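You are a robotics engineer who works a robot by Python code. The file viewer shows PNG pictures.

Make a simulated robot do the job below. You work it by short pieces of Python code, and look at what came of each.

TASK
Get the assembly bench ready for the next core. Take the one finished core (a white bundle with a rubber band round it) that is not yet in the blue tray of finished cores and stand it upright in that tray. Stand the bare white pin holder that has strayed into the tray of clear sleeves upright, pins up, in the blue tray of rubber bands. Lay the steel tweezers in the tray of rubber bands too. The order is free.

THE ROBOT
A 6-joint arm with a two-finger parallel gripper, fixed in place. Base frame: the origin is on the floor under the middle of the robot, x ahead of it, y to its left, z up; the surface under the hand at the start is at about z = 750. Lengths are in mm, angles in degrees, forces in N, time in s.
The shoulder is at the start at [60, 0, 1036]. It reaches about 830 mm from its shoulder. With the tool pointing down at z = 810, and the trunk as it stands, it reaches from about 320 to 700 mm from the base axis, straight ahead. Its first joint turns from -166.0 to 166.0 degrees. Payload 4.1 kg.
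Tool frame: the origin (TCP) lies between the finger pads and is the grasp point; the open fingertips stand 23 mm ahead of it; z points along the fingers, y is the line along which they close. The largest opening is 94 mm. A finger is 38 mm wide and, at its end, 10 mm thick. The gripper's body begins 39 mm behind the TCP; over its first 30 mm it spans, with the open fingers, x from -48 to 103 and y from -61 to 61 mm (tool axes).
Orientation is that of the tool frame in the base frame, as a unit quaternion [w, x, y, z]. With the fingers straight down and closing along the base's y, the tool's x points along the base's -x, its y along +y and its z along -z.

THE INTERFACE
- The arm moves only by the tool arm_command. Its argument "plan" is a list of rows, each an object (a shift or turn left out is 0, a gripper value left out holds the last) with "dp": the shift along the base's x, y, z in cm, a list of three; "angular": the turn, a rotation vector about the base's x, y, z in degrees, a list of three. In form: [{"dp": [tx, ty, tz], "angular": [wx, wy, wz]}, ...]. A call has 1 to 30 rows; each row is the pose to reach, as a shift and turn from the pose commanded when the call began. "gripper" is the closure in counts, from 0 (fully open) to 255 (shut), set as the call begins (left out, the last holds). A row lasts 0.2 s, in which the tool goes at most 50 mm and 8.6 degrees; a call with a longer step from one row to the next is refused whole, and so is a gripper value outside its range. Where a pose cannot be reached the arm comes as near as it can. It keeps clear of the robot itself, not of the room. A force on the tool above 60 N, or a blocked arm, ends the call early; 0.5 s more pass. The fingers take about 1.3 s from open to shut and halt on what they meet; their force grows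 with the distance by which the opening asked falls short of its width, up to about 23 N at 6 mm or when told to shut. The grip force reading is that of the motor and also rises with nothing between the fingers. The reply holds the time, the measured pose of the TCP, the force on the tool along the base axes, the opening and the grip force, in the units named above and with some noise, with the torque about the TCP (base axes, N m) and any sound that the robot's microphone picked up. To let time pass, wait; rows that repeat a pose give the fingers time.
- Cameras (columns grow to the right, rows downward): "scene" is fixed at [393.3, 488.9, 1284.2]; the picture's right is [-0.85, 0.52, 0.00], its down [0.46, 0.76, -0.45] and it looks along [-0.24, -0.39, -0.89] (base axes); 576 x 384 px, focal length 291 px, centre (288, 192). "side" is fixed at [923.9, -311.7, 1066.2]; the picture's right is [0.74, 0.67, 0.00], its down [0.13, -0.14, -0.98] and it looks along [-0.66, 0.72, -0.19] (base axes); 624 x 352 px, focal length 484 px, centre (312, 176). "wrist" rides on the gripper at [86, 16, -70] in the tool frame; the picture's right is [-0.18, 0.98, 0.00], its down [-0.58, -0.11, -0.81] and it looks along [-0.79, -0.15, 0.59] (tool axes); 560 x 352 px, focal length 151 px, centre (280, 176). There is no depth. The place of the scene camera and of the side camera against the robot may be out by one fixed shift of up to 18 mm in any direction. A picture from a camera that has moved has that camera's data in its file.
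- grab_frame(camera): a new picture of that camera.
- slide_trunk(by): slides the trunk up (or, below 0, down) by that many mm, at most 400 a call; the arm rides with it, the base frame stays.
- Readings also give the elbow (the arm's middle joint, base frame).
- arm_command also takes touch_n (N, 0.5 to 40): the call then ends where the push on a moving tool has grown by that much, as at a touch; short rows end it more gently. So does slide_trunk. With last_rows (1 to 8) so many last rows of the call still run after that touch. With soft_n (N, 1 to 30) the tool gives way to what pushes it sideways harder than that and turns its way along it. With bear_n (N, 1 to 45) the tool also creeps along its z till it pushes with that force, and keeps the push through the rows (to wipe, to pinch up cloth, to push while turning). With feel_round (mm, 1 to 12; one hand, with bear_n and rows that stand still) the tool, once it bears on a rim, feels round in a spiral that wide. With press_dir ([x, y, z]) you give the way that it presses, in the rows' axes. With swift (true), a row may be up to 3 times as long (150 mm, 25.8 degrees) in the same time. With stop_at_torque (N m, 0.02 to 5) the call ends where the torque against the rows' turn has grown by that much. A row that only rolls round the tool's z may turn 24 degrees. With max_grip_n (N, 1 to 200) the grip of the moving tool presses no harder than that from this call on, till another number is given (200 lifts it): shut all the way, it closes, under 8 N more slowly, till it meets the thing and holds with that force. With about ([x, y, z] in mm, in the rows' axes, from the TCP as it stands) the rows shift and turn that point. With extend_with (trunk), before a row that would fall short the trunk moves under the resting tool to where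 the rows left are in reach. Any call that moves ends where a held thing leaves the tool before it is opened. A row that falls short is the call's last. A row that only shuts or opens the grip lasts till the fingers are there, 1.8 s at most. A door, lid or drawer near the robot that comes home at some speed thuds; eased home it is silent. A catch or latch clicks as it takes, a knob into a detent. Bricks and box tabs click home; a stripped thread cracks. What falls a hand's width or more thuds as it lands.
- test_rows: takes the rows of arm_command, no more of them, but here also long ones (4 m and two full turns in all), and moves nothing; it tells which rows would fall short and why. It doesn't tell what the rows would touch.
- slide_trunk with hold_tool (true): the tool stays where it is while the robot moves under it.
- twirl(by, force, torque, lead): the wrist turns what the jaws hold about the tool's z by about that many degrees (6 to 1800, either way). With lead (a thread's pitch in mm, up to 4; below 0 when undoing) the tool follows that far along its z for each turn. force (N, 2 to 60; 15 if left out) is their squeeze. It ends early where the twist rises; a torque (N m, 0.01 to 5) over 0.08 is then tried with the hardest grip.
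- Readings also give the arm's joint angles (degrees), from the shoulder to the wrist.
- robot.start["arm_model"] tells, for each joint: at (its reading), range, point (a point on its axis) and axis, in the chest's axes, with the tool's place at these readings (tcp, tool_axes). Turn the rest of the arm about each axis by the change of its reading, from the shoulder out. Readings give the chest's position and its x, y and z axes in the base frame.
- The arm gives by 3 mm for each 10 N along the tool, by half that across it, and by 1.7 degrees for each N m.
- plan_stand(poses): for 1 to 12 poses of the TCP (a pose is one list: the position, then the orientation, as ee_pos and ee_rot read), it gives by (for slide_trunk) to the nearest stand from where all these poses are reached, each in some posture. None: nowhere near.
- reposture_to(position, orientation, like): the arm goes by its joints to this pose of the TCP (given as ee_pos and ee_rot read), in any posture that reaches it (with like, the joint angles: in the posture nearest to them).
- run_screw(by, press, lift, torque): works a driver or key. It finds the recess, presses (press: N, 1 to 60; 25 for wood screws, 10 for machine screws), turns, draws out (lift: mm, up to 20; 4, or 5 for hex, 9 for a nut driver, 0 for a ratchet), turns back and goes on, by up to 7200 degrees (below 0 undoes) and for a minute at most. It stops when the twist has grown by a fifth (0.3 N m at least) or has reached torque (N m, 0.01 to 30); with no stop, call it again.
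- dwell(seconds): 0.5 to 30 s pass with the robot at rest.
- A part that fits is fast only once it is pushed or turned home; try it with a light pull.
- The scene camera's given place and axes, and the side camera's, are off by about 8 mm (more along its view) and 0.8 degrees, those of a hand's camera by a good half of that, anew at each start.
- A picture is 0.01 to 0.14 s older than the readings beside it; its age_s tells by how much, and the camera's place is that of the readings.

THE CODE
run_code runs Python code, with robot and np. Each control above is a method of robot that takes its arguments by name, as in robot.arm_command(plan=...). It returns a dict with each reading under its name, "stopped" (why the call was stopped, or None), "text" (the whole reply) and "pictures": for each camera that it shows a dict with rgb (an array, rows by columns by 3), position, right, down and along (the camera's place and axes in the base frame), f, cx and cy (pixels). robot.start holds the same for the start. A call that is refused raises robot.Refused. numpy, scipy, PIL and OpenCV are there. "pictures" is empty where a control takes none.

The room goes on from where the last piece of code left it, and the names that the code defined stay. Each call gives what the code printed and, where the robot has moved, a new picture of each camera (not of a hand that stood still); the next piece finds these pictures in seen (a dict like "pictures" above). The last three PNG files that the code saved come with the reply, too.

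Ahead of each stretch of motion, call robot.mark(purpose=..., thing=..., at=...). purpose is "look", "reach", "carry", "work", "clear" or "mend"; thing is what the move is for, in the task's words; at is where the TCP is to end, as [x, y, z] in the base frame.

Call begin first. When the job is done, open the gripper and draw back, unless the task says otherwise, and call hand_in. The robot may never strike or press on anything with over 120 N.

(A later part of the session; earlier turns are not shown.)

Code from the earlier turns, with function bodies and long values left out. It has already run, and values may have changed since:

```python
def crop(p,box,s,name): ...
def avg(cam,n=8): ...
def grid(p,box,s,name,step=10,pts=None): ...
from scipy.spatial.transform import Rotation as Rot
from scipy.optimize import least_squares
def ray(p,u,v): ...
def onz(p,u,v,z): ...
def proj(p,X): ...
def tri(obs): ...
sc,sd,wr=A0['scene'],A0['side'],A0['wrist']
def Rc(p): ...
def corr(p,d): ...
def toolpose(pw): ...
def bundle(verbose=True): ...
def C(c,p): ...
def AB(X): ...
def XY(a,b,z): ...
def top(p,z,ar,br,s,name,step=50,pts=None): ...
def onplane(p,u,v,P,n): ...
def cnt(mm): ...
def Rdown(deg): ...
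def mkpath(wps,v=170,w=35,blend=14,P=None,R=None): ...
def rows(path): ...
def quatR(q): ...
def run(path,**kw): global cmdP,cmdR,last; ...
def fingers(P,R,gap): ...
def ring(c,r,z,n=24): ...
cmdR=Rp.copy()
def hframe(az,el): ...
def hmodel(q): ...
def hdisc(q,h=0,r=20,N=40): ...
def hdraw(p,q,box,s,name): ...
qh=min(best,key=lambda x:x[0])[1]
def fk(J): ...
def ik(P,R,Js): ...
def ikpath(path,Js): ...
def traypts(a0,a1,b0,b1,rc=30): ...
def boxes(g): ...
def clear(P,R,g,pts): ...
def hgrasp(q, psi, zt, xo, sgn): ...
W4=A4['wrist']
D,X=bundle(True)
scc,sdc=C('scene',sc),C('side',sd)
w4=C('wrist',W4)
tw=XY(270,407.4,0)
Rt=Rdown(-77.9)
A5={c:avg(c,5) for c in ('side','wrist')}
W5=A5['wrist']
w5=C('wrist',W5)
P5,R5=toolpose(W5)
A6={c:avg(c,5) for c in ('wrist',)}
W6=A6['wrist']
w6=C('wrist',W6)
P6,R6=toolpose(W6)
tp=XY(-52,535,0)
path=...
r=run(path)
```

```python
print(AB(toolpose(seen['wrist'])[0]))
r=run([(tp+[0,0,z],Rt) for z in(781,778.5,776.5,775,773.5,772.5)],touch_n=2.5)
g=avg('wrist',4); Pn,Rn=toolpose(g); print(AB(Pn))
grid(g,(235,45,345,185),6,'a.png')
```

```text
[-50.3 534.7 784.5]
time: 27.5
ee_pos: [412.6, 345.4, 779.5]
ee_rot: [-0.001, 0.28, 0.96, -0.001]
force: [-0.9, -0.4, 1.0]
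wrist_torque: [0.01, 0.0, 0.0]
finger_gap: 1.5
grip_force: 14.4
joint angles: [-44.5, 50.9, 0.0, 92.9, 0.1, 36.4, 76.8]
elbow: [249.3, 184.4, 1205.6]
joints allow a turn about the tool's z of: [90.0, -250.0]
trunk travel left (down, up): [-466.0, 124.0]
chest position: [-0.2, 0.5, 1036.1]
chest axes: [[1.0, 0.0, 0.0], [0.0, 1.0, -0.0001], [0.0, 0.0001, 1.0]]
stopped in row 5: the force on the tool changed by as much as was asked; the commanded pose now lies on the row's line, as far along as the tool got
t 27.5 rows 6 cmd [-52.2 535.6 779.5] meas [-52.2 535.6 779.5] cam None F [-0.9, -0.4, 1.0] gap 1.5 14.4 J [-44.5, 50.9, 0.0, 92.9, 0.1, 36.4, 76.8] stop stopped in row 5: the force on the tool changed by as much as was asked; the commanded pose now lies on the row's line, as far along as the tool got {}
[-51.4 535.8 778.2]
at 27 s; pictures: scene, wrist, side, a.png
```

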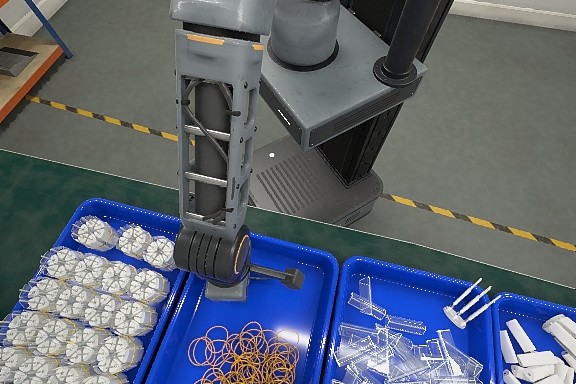

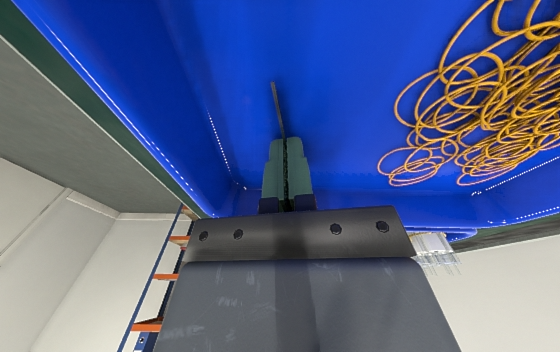

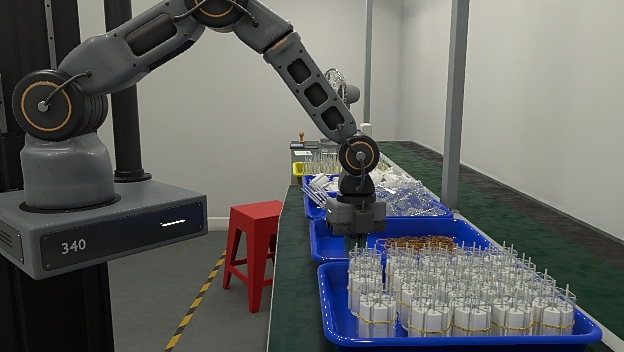

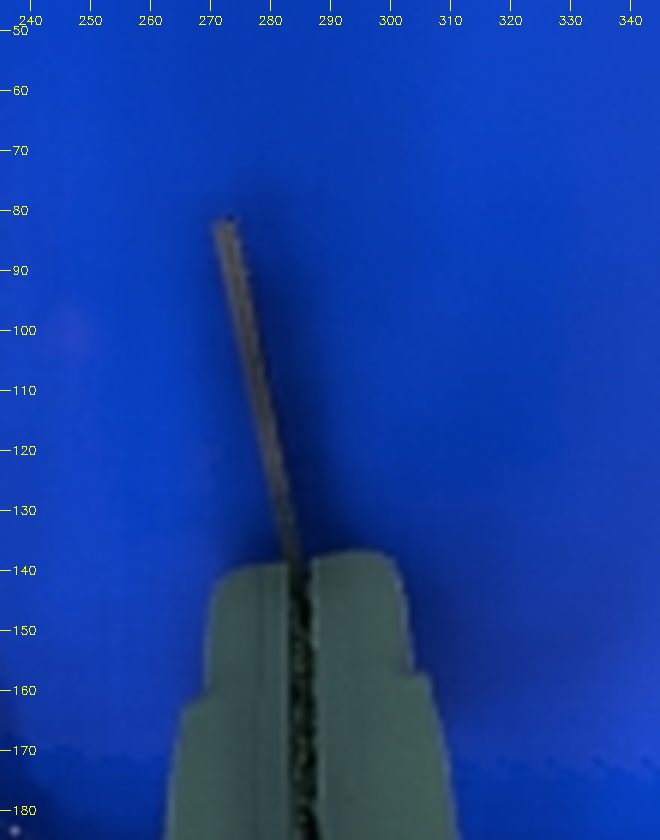

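```python
cmdP=tp+[0,0,778.0]; cmdR=Rt.copy()
def hfull(q):
    B=q[:3]; u,n,l=hframe(q[3],q[4]); b,t=hmodel(q); f=(q[9]-7)/(q[8]-7)
    return {'t':t,'s':b+(t-b)*f,'c':np.array([B+u*q[10]])}
hobs=[('wrist',W4,'t',3,403.5,52.5,1),('wrist',W4,'t',4,418,89,1),('wrist',W4,'t',5,479,83,1),('wrist',W4,'t',0,551,31,1),
('wrist',W4,'s',0,506.3,60.7,1),('wrist',W4,'s',1,496.7,22,1),('wrist',W4,'s',5,461.3,95.3,1),('wrist',W4,'s',2,441,34,1.5),('wrist',W4,'c',0,437,88,1),
('side',sd,'t',3,301.2,188.3,.4),('side',sd,'t',2,305,188.2,.4),('side',sd,'t',4,304.2,183.2,.4),('side',sd,'t',5,309.3,179.3,.4),
('scene',sc,'t',3,481.3,278.7,.8),('scene',sc,'t',2,491,286.5,.8),('scene',sc,'t',1,500.5,295.7,.8),('scene',sc,'s',0,487.3,306.3,1),('scene',sc,'s',5,478,298,1)]
def hfit():
    def res(q,show=False):
        M=hfull(q); u=hframe(q[3],q[4])[0]; r=[]
        for c,p,k,i,uu,vv,s in hobs:
            e=proj(C(c,p),M[k][i])[0]-[uu,vv]; r+=list(e/s)
            if show: print(c,k,i,e)
        r+=list((q[:3]+2.5*u-X['disc'])/1.); r+=[(q[10]-5)/1.5]; return np.array(r)
    o=least_squares(res,np.r_[qh[:9],55,5]); res(o.x,True); print(o.cost,o.x); return o.x
qh=hfit()
hdraw(w4,qh,(380,0,560,130),7,'a.png'); hdraw(w5,qh,(420,40,560,190),7,'b.png')
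print(AB(hmodel(qh)[1]))
TR=np.r_[traypts(121,368,453,700),traypts(369,610,456,700),traypts(-126,118,456,700)]
sel=TR[((TR[:,2]==789)|(TR[:,2]==790))&(AB(TR)[:,0]>200)][::2]
grid(w4,(330,0,560,170),6,'c.png',pts=proj(w4,sel[(sel-w4['position'])@w4['along']>10]))
```

```text
wrist t 3 [ 2.4 -1.5]
wrist t 4 [-0.2  0.1]
wrist t 5 [0.1 3.9]
wrist t 0 [-0.9 -2.2]
wrist s 0 [ 0.6 -1.3]
wrist s 1 [-1.5  0.7]
wrist s 5 [0.4 1.7]
wrist s 2 [ 0.6 -1.2]
wrist c 0 [0.5 1.2]
side t 3 [0.5 0.2]
side t 2 [-0.5  0.4]
side t 4 [-0.1  0.6]
side t 5 [ 0.1 -0.1]
scene t 3 [0.5 0. ]
scene t 2 [ 0.1 -0.2]
scene t 1 [-0.2 -0.8]
scene s 0 [-0.1 -0.9]
scene s 5 [ 0.1 -0. ]
25.42112318155073 [ 134.6  592.   768.6 -168.6   36.    45.    14.7   18.6   79.1   55.1
    5.7]
[[361.4 477.3 825.7]
 [371.3 471.3 811.2]
 [364.7 457.5 800.6]
 [348.3 449.8 804.5]
 [338.4 455.8 819. ]
 [344.9 469.6 829.6]]
at 27 s; pictures: a.png, b.png, c.png
```

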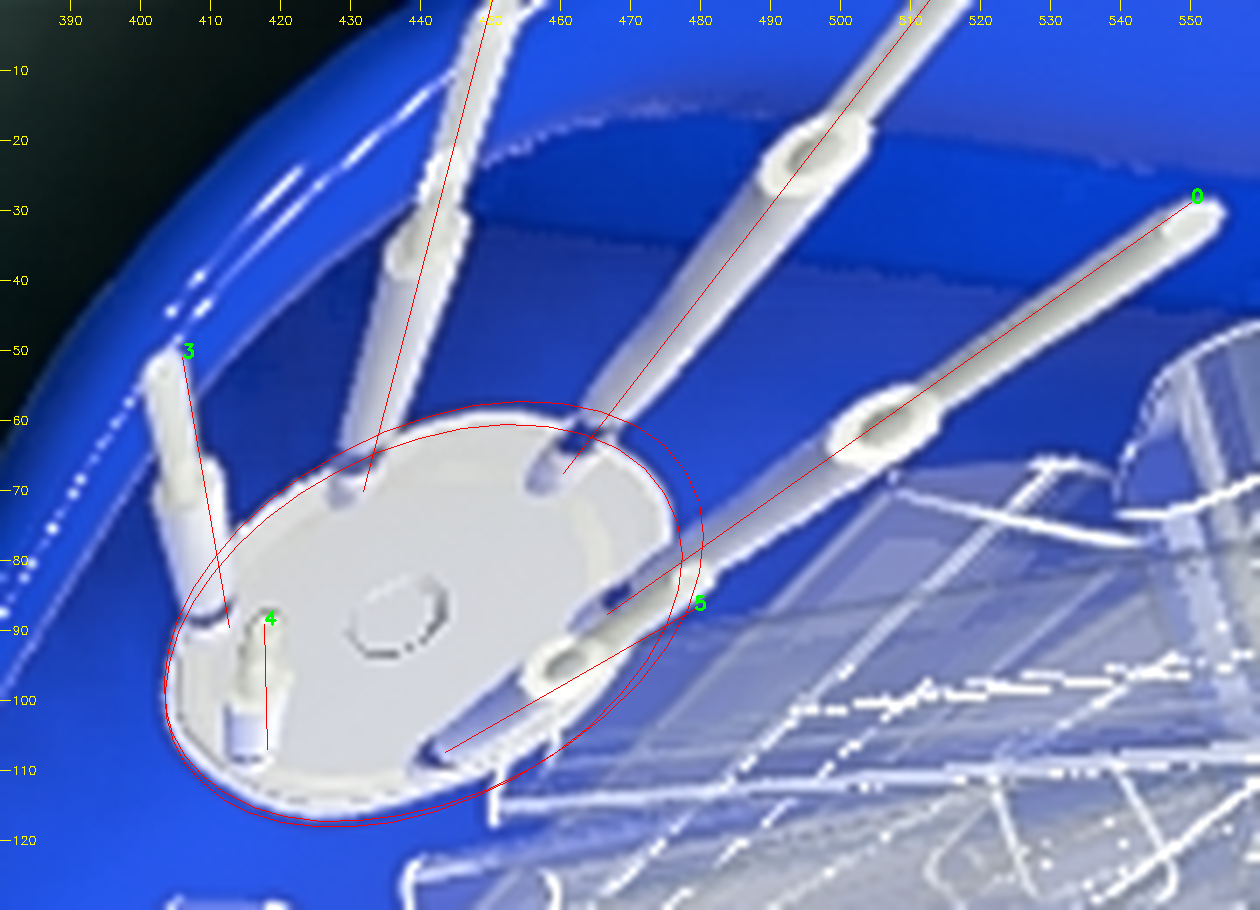

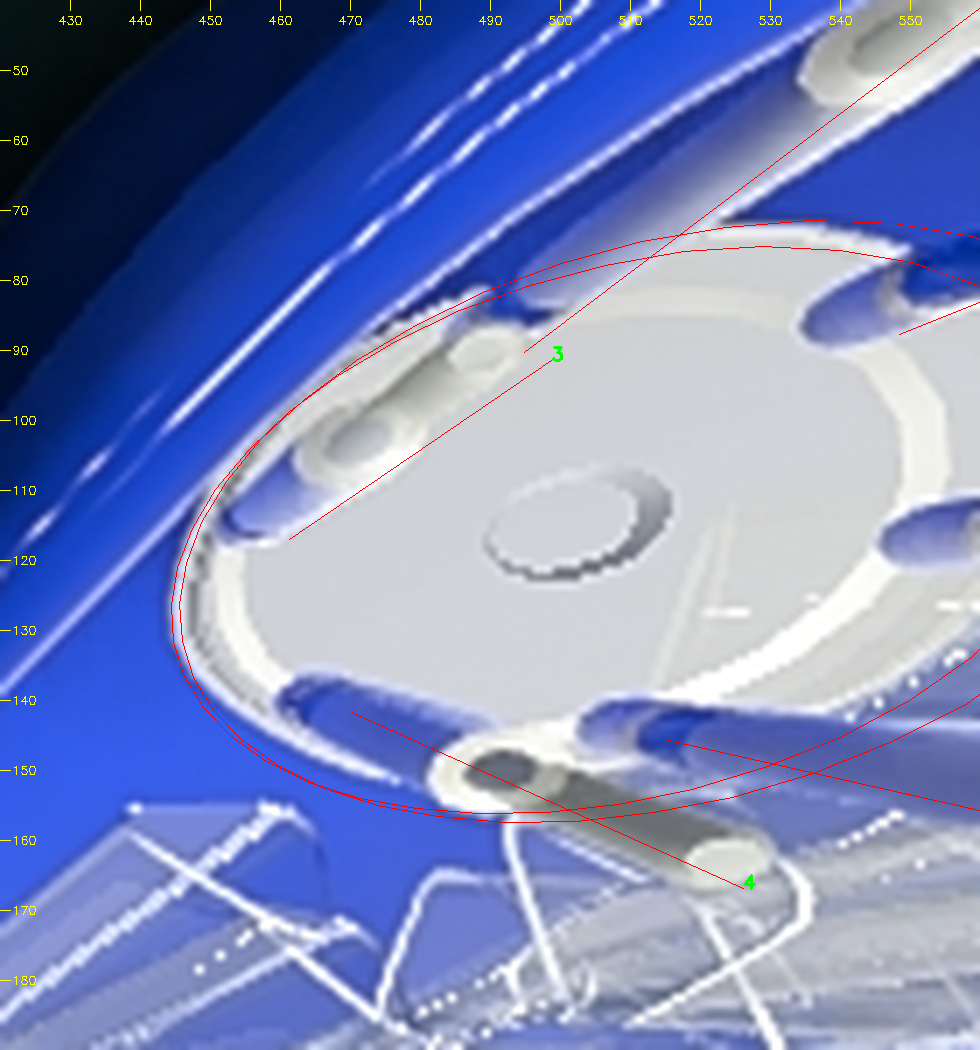

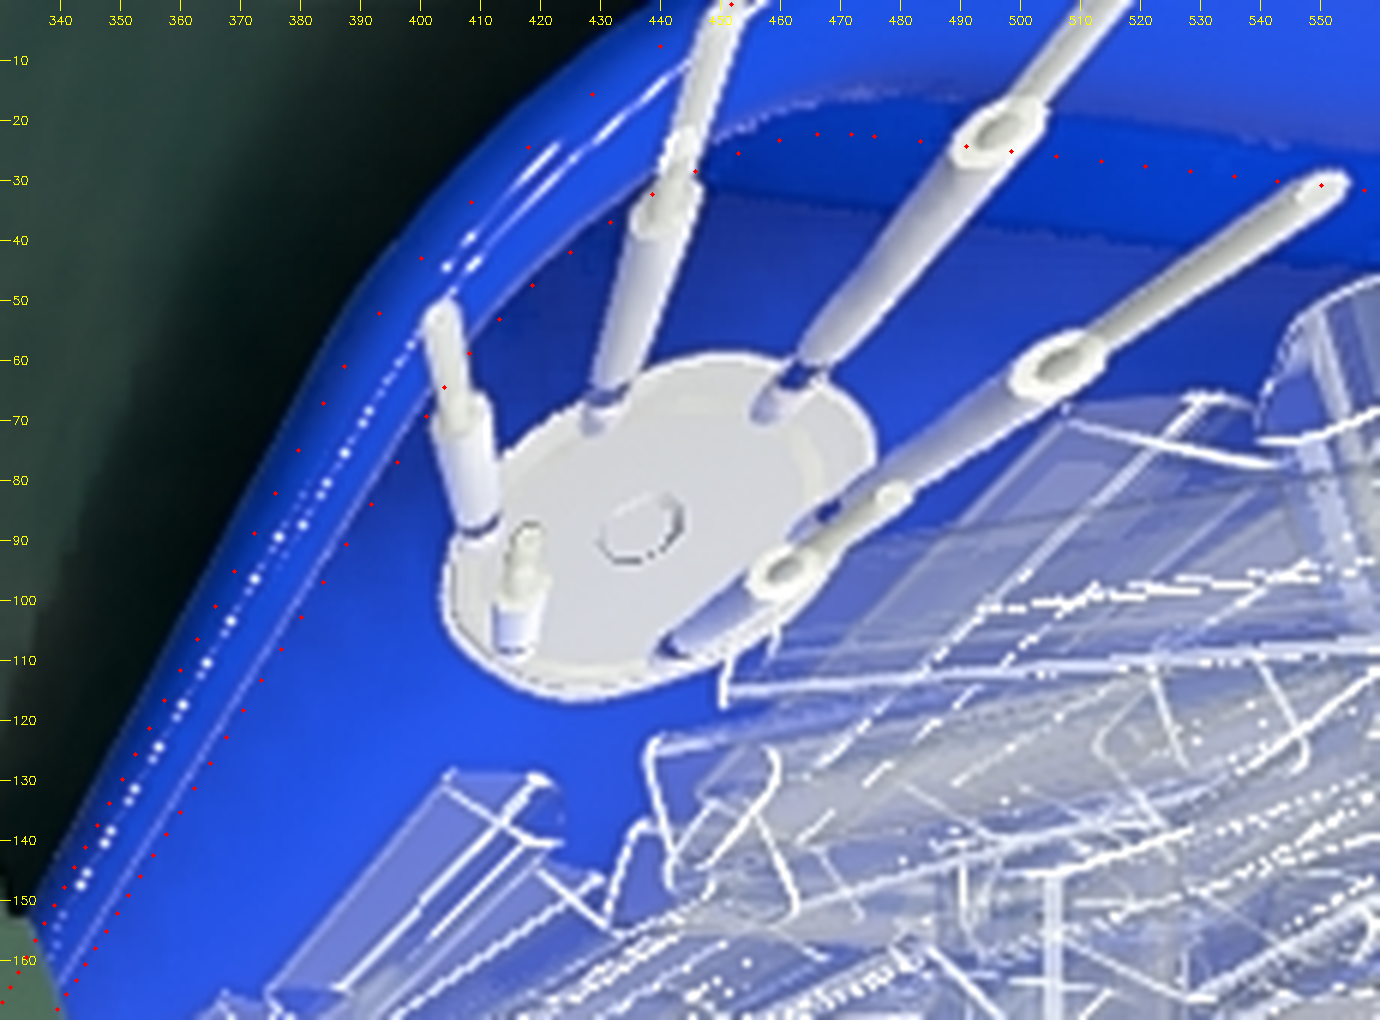

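```python
def hfull(q):
    B=q[:3]; u,n,l=hframe(q[3],q[4]); b,t=hmodel(q); f=lambda h:b+(t-b)*(h-7)/(q[8]-7)
    return {'t':t,'s':f(q[9]),'b':f(q[10]-1),'c':np.array([B+u*q[10]])}
hobs=[o[:6]+((o[6]*2 if o[0]=='wrist' and o[2] in 'ts' else o[6]),) for o in hobs]
hobs+=[('wrist',W4,'b',2,429,70.5,1),('wrist',W4,'b',1,457.5,68.5,1),('wrist',W4,'b',0,463.5,88.3,1),
('wrist',W5,'b',1,539.5,86,2),('wrist',W5,'b',0,550.5,117.3,2),('wrist',W5,'b',5,508,143.3,2),('wrist',W5,'c',0,502.5,114,2),
('wrist',W5,'t',3,489,90,4),('wrist',W5,'t',4,524.5,163.5,4),('wrist',W5,'s',3,471.5,103,3),('wrist',W5,'s',4,491.3,150.3,3),('wrist',W5,'s',2,546.5,47,3)]
qh=hfit()
TR=np.r_[traypts(123,370,451.5,700),traypts(371,612,455,700),traypts(-126,118,456,700)]
for psi in(10,20,25,30):
    for zt in(6,8,10):
        P,R=hgrasp(qh,psi,zt,0,-1); T=(hfull(qh)['t']-P)@R
        print(psi,zt,round(clear(P,R,48,TR),1),round(clear(P,R,34,TR),1),T[3],T[4],'tilt',round(np.degrees(np.arccos(-R[2,2]))))
Ph,Rh=hgrasp(qh,20,8,0,-1)
pre=Ph-Rh[:,2]*40
path=mkpath([(tp+[0,0,835],Rt),(XY(120,450,885),None),(XY(290,410,890),None),(Ph-Rh[:,2]*72,Rh),(pre,Rh)],v=190,blend=12)
b,t=hmodel(qh); HP=np.concatenate([b+(t-b)*f for f in np.linspace(0,1,20)])
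Js=ikpath(path,last['joint angles'])
for (p,R),J in zip(path,Js): print(AB(p),round(clear(p,R,50,TR)),round(clear(p,R,50,HP)),J)
print(robot.test_rows(plan=rows(path+[(Ph,Rh)]))['text'])
```

```text
wrist t 3 [ 1.1 -1.4]
wrist t 4 [-1.   0.7]
wrist t 5 [0.2 4.3]
wrist t 0 [-0.2 -3. ]
wrist s 0 [-0.7 -1.6]
wrist s 1 [-3.1  0.3]
wrist s 5 [-0.5  1.7]
wrist s 2 [-1.  -1.3]
wrist c 0 [-1.1  0.7]
side t 3 [0.4 0.3]
side t 2 [-0.7  0.6]
side t 4 [-0.1  0.7]
side t 5 [ 0.2 -0. ]
scene t 3 [ 0.3 -0.2]
scene t 2 [ 0.  -0.3]
scene t 1 [-0.2 -0.7]
scene s 0 [-0.6 -0.4]
scene s 5 [-0.5  0.4]
wrist b 2 [0.8 0.3]
wrist b 1 [-0.1 -0.1]
wrist b 0 [ 0.3 -0.4]
wrist b 1 [0.9 1.7]
wrist b 0 [1.1 0.2]
wrist b 5 [1.4 0.1]
wrist c 0 [-2.2  2.7]
wrist t 3 [6.4 1.3]
wrist t 4 [-1.   3.6]
wrist s 3 [3.5 1.9]
wrist s 4 [1.2 2. ]
wrist s 2 [ 3.  -2.4]
22.397535786982537 [ 134.2  591.7  767.3 -168.8   36.7   45.6   15.    18.9   79.3   54.6
    4.7]
10 6 0.0 -2.1 [  9.3 -16.4   7.6] [ -9.3 -16.4   4.4] tilt 44
10 8 1.7 -0.5 [  9.3 -16.4   9.6] [ -9.3 -16.4   6.4] tilt 44
10 10 3.4 1.4 [  9.3 -16.4  11.6] [ -9.3 -16.4   8.4] tilt 44
20 6 1.4 -0.4 [  8.9 -16.4   9.2] [ -8.9 -16.4   2.8] tilt 34
20 8 3.2 1.6 [  8.9 -16.4  11.2] [ -8.9 -16.4   4.8] tilt 34
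20 10 5.1 3.6 [  8.9 -16.4  13.2] [ -8.9 -16.4   6.8] tilt 34
25 6 1.9 0.5 [  8.6 -16.4  10. ] [ -8.6 -16.4   2. ] tilt 30
25 8 3.7 2.5 [  8.6 -16.4  12. ] [ -8.6 -16.4   4. ] tilt 30
25 10 5.6 4.5 [  8.6 -16.4  14. ] [ -8.6 -16.4   6. ] tilt 30
30 6 2.2 1.3 [  8.2 -16.4  10.7] [ -8.2 -16.4   1.3] tilt 25
30 8 4.1 3.3 [  8.2 -16.4  12.7] [ -8.2 -16.4   3.3] tilt 25
30 10 6.1 5.3 [  8.2 -16.4  14.7] [ -8.2 -16.4   5.3] tilt 25
[-52.  535.  790.2] 24 256 [-44.4  49.1   0.   93.5  -0.   37.3  76.8]
[-51.8 534.9 814.4] 30 263 [-44.4  46.    0.   94.3  -0.   39.7  76.8]
[-37.7 527.9 838.7] 35 256 [-46.3  41.6   0.   97.3  -1.2  40.2  78.6]
[ -6.4 512.5 848.2] 33 228 [-50.9  37.8   0.  102.5  -4.7  37.   83.5]
[ 25.3 496.8 857.5] 38 203 [-55.9  34.4   0.  106.8  -8.9  34.7  89.5]
[ 56.9 481.2 866.7] 47 179 [-61.2  31.6   0.  110.  -13.8  33.3  96.4]
[ 88.6 465.5 875.9] 59 155 [-66.8  29.3   0.  112.4 -19.   33.1 103.8]
[120.8 450.9 884. ] 69 134 [-72.5  27.8   0.  113.5 -24.1  33.8 111.1]
[155.8 441.6 886.1] 70 115 [-78.2  28.5   0.  112.4 -28.8  35.2 118. ]
[191.4 433.2 887.1] 71 106 [-83.7  30.    0.  110.2 -32.8  37.4 123.7]
[226.9 424.8 888.1] 73 94 [-88.8  32.    0.  107.1 -35.9  40.1 128.1]
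[262.4 416.5 889.2] 76 67 [-93.6  34.5   0.  103.1 -38.3  43.3 131.3]
[298.  411.9 888.9] 77 52 [-97.7  37.9   0.   97.8 -40.2  46.9 132.9]
[333.9 416.8 885.3] 73 47 [-100.5   43.     0.    90.   -41.7   50.5  132.5]
[366.3 423.4 879.3] 66 50 [-102.6   48.4    0.    81.9  -43.2   53.8  131.4]
[369.1 433.2 864.3] 49 35 [-101.9   51.3    0.    79.4  -44.    53.2  131.3]
[366.5 439.3 854.4] 38 23 [-101.3   52.6    0.    78.9  -44.6   52.3  131.5]
every row is in reach
at 27 s; pictures: scene, wrist, side
```

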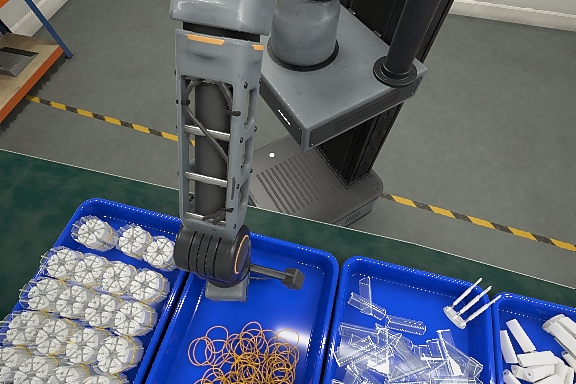

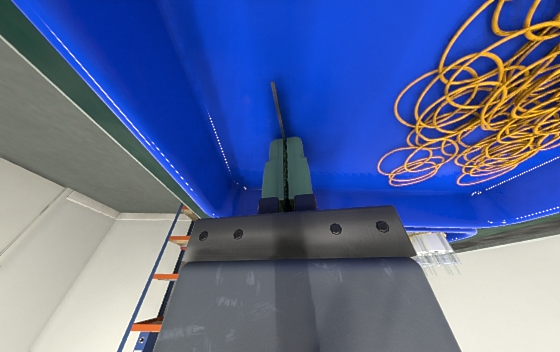

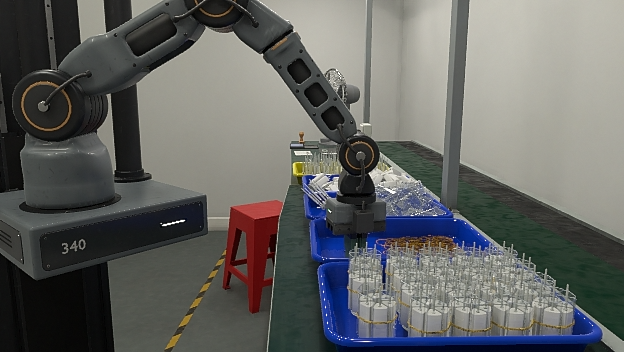

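```python
robot.mark(purpose='clear',thing='steel tweezers',at=[float(x) for x in cmdP])
r=run([(cmdP,cmdR)],gripper=cnt(20))
Ph,Rh=hgrasp(qh,20,9,0,-1); pre=Ph-Rh[:,2]*32
robot.mark(purpose='reach',thing='bare white pin holder',at=[float(x) for x in Ph])
path=mkpath([(tp+[0,0,835],Rt),(XY(120,460,875),None),(XY(290,420,882),None),(Ph-Rh[:,2]*62,Rh),(pre,Rh)],v=190,blend=12)
print(min(clear(p,R,50,HP) for p,R in path[:-2]),min(clear(p,R,50,TR) for p,R in path))
r=run(path,gripper=cnt(49))
A7={c:avg(c,6) for c in ('side','wrist','scene')}
W7=A7['wrist']; w7=C('wrist',W7); P7,R7=toolpose(W7); print(AB(P7),np.degrees(Rot.from_matrix(R7@cmdR.T).as_rotvec()))
hdraw(w7,qh,(220,60,360,190),8,'a.png'); hdraw(C('side',A7['side']),qh,(270,150,340,215),14,'b.png')
```

```text
t 28.2 rows 1 cmd [-52. 535. 778.] meas [-52.1 535.6 779.4] cam None F [0.7, -0.7, -0.2] gap 20.2 0.1 J [-44.5, 50.9, 0.0, 92.8, 0.1, 36.4, 76.8] stop None {}
36.366426011112615 23.77068843341063
t 32.1 rows 17 cmd [364.8 442.8 848.6] meas [364.9 443.9 847.8] cam None F [0.8, -0.1, 0.7] gap 49.3 0.1 J [-100.8, 53.7, 0.0, 77.9, -44.6, 52.0, 131.3] stop None {}
[366.7 443.6 848.8] [-0.2  0.1 -0. ]
at 32 s; pictures: scene, wrist, side, a.png, b.png
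```

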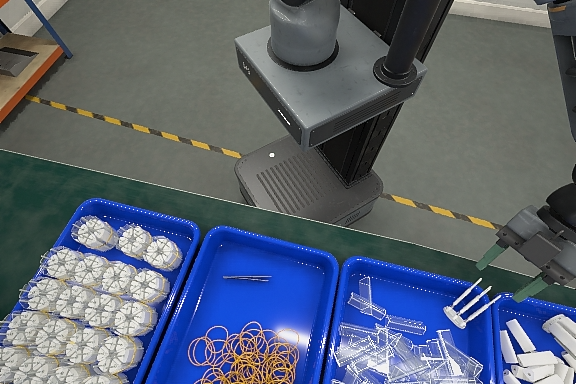

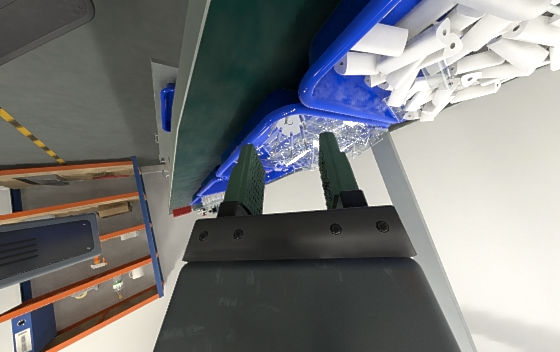

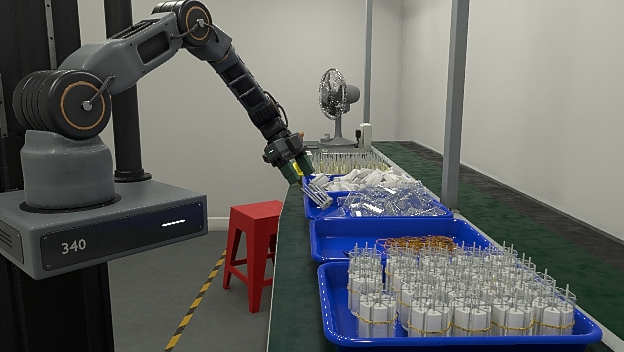

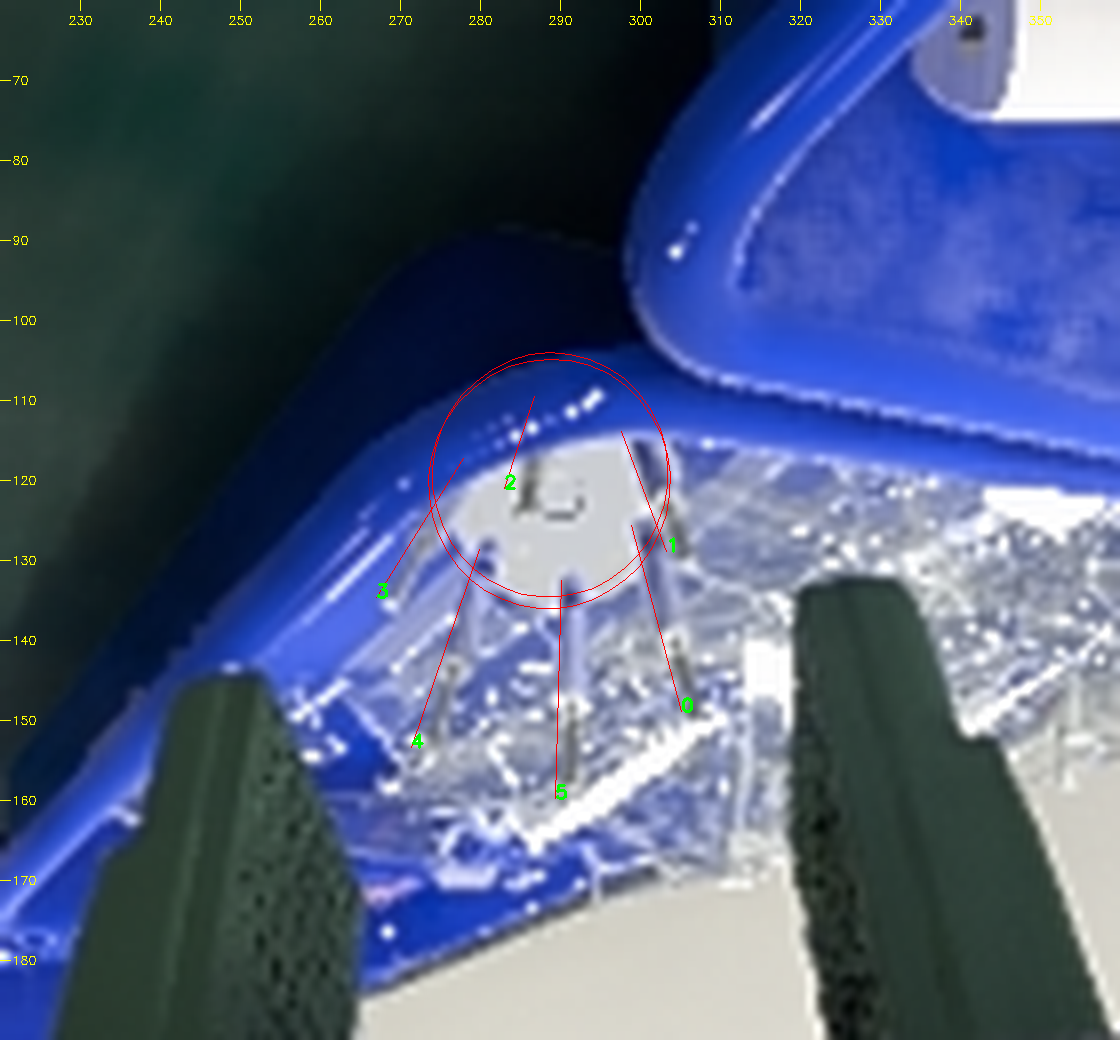

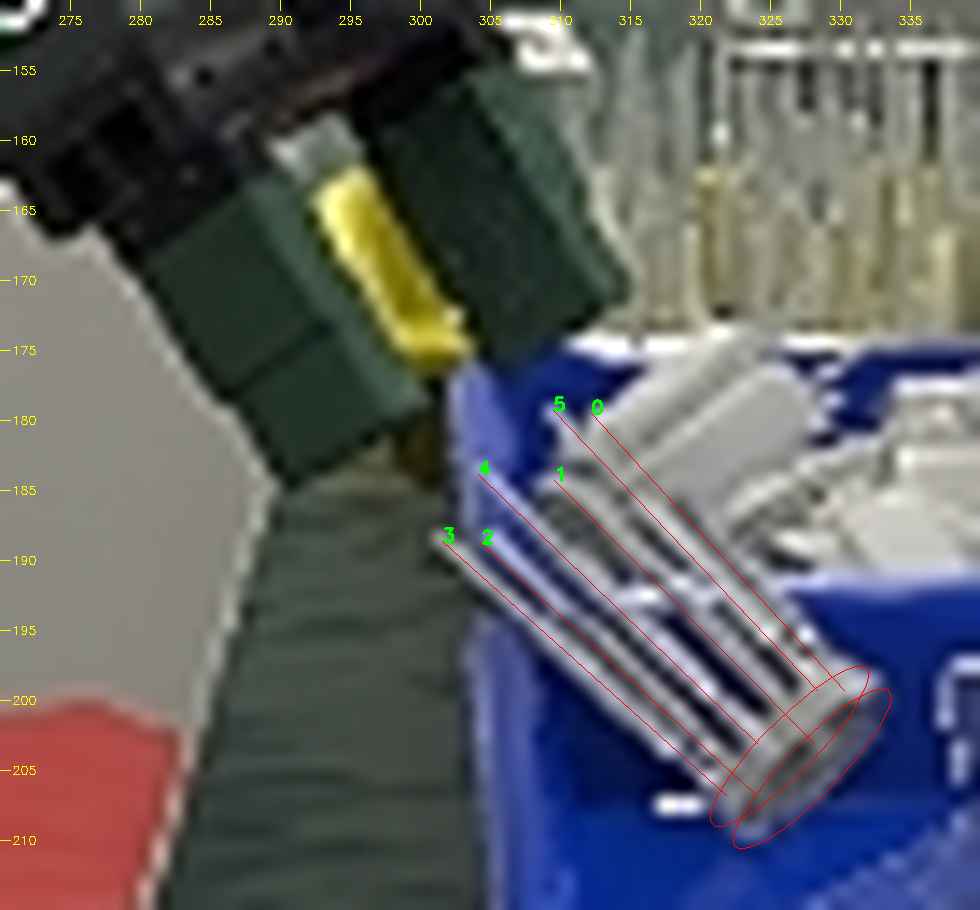

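```python
Pg=Ph-Rh[:,1]*0.7
robot.mark(purpose='reach',thing='bare white pin holder',at=[float(x) for x in Pg])
r=run([(cmdP+(Pg-cmdP)*f,Rh) for f in(0.15,0.3,0.45,0.6,0.75,0.9,1)],touch_n=3)
A8={c:avg(c,6) for c in ('side','wrist','scene')}
W8=A8['wrist']; w8=C('wrist',W8); P8,R8=toolpose(W8); print(AB(P8),np.degrees(Rot.from_matrix(R8@cmdR.T).as_rotvec()),clear(P8,R8,34,TR))
print((hfull(qh)['t']-P8)@R8)
grid(w8,(220,90,360,215),8,'a.png',pts=proj(w8,hfull(qh)['t'])); grid(A8['side'],(270,150,340,215),14,'b.png'); grid(A8['scene'],(430,240,540,340),9,'c.png')
```

```text
t 33.8 rows 7 cmd [356.5 458.6 822. ] meas [356.4 458.9 822.7] cam None F [0.9, 0.6, 1.3] gap 49.3 0.0 J [-99.0, 57.0, 0.0, 76.7, -46.3, 49.6, 132.0] stop None {}
[356.6 459.4 822.5] [-0.1  0.1 -0.1] 2.682130686099427
[[ -8.2  16.4   5.7]
 [  9.6  16.4  12.2]
 [ 18.4  -0.   15.5]
 [  9.5 -16.4  12.3]
 [ -8.2 -16.4   5.8]
 [-17.1  -0.    2.5]]
at 34 s; pictures: scene, wrist, side, a.png, b.png, c.png
```

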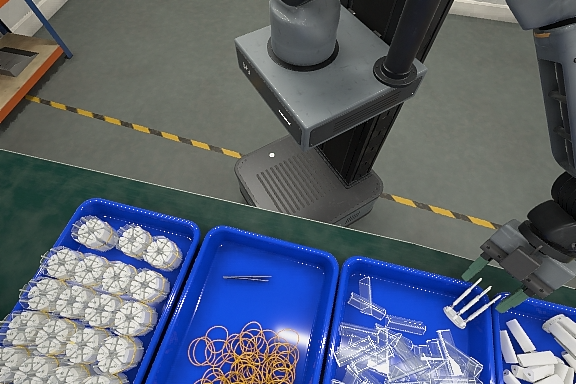

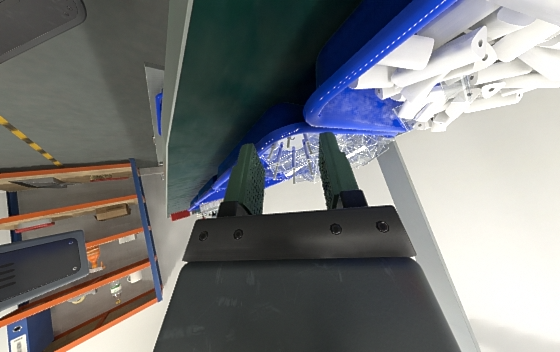

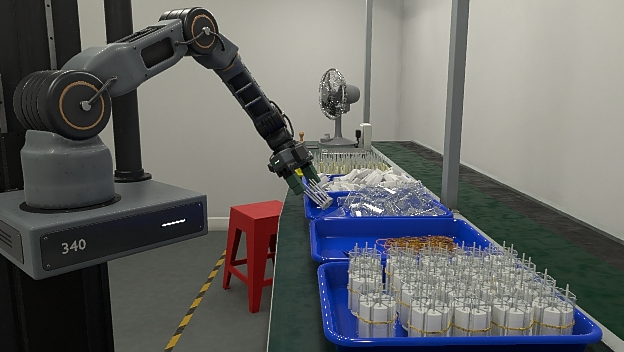

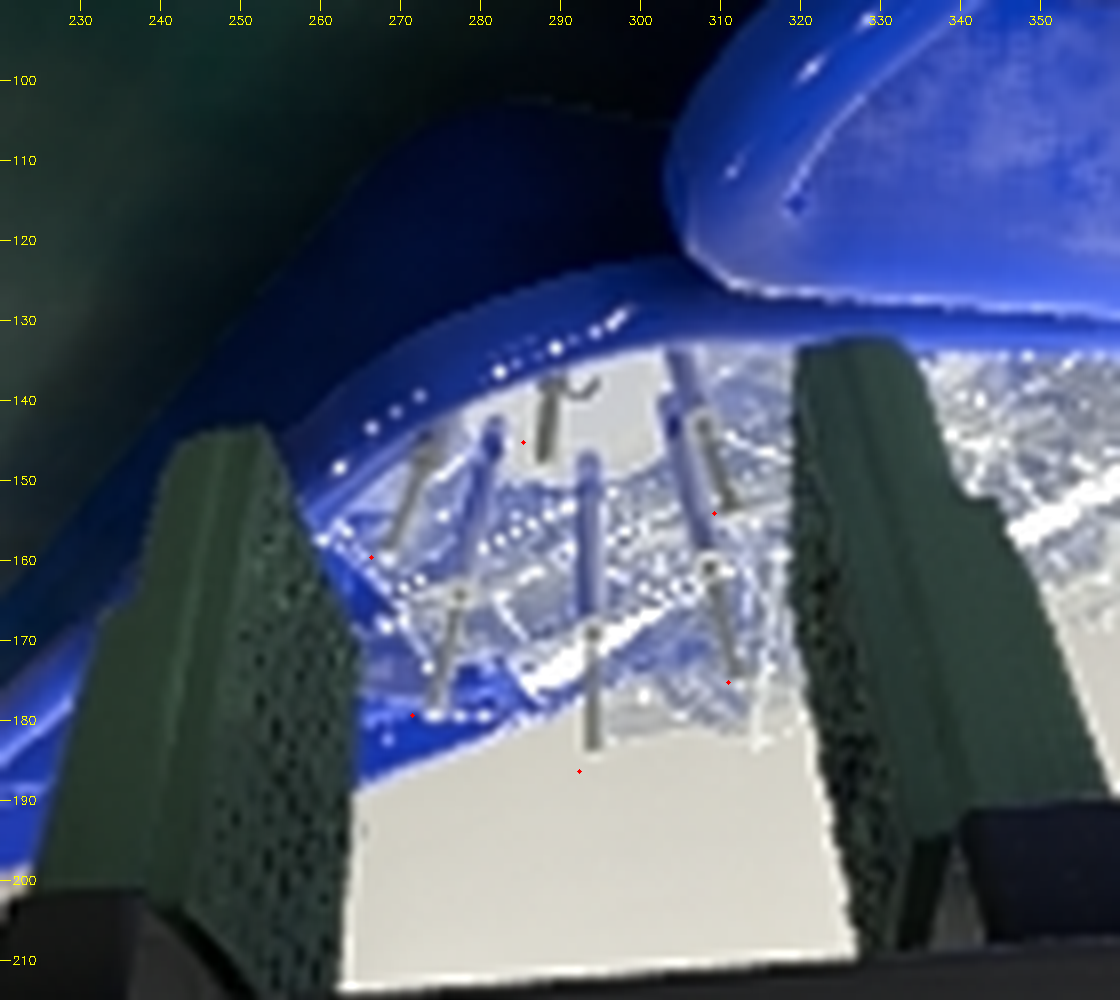

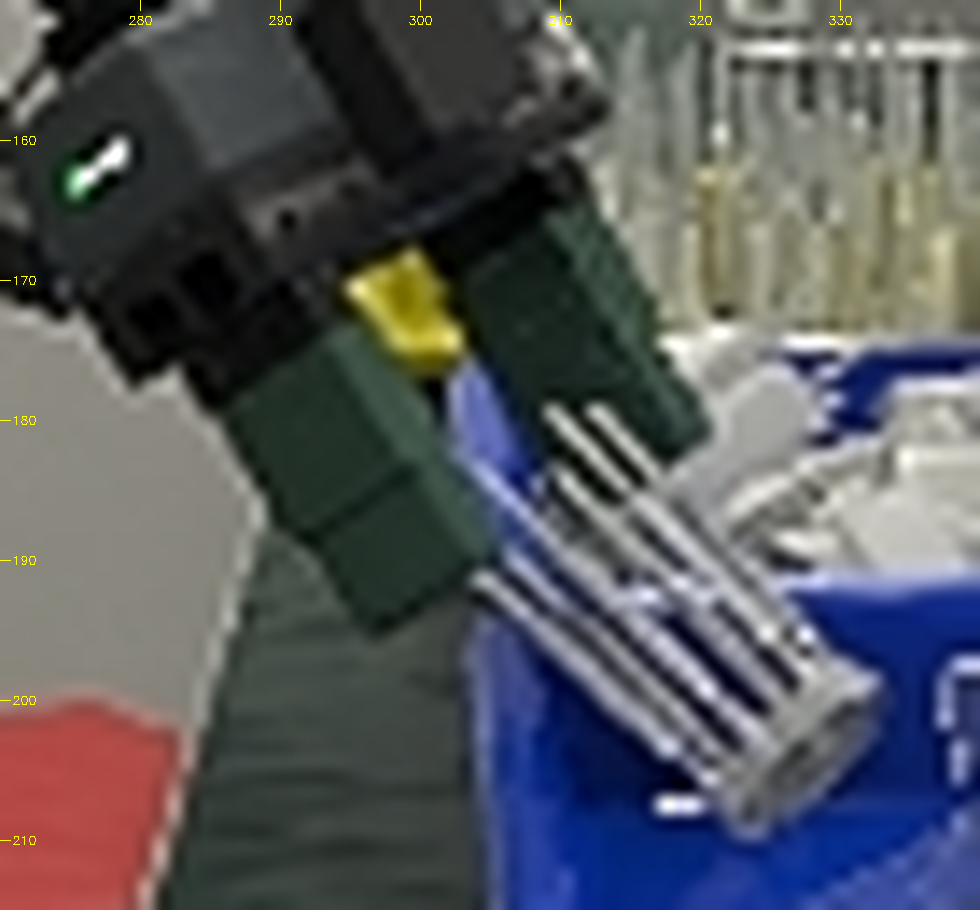

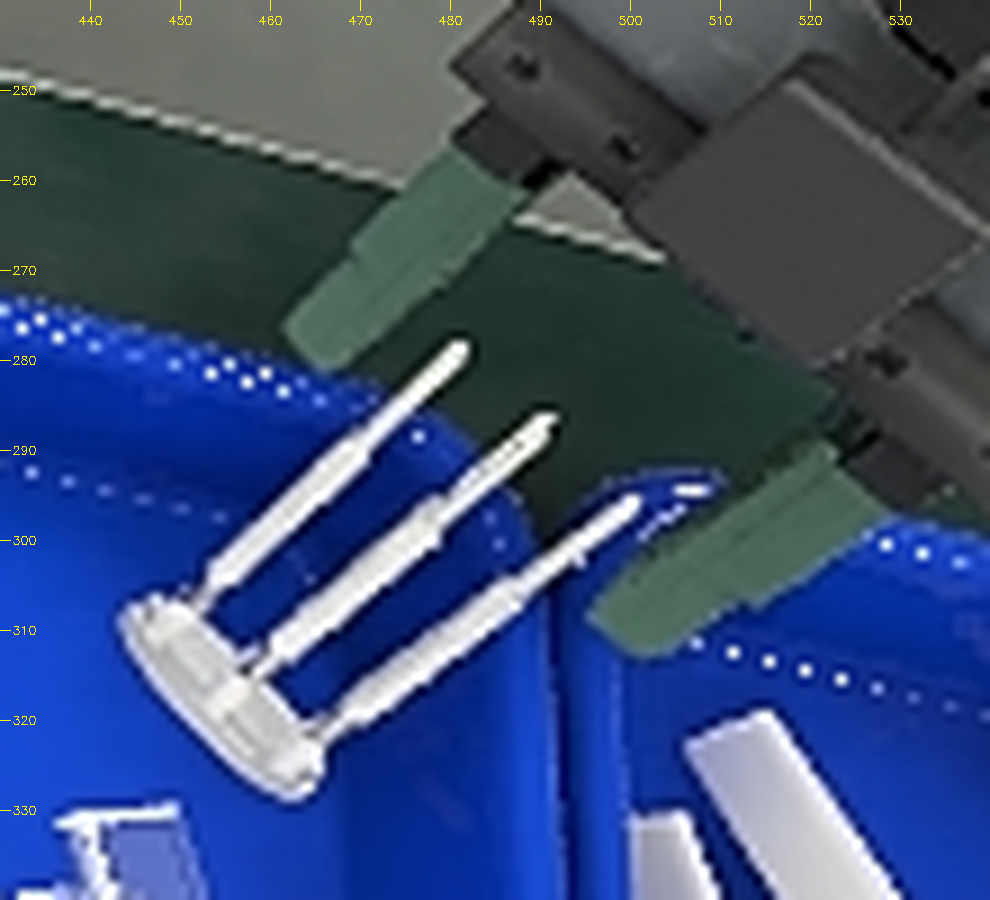

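```python
r=run([(cmdP+Rh[:,1]*0.8,Rh)],gripper=255,max_grip_n=10)
A9={c:avg(c,6) for c in ('side','wrist','scene')}
W9=A9['wrist']; w9=C('wrist',W9); P9,R9=toolpose(W9); print(AB(P9))
grid(w9,(220,90,360,215),8,'a.png',pts=proj(w9,hfull(qh)['t'])); hdraw(C('side',A9['side']),qh,(270,150,340,215),14,'b.png'); hdraw(C('scene',A9['scene']),qh,(430,240,540,340),9,'c.png')
```

```text
t 35.2 rows 1 cmd [357.1 459.1 822.2] meas [357.5 459.4 823. ] cam None F [-0.5, 0.7, 0.8] gap 35.0 8.9 J [-99.1, 57.3, 0.0, 76.2, -46.0, 49.9, 131.8] stop None {}
[358.7 458.8 822.1]
at 35 s; pictures: scene, wrist, side, a.png, b.png, c.png
```

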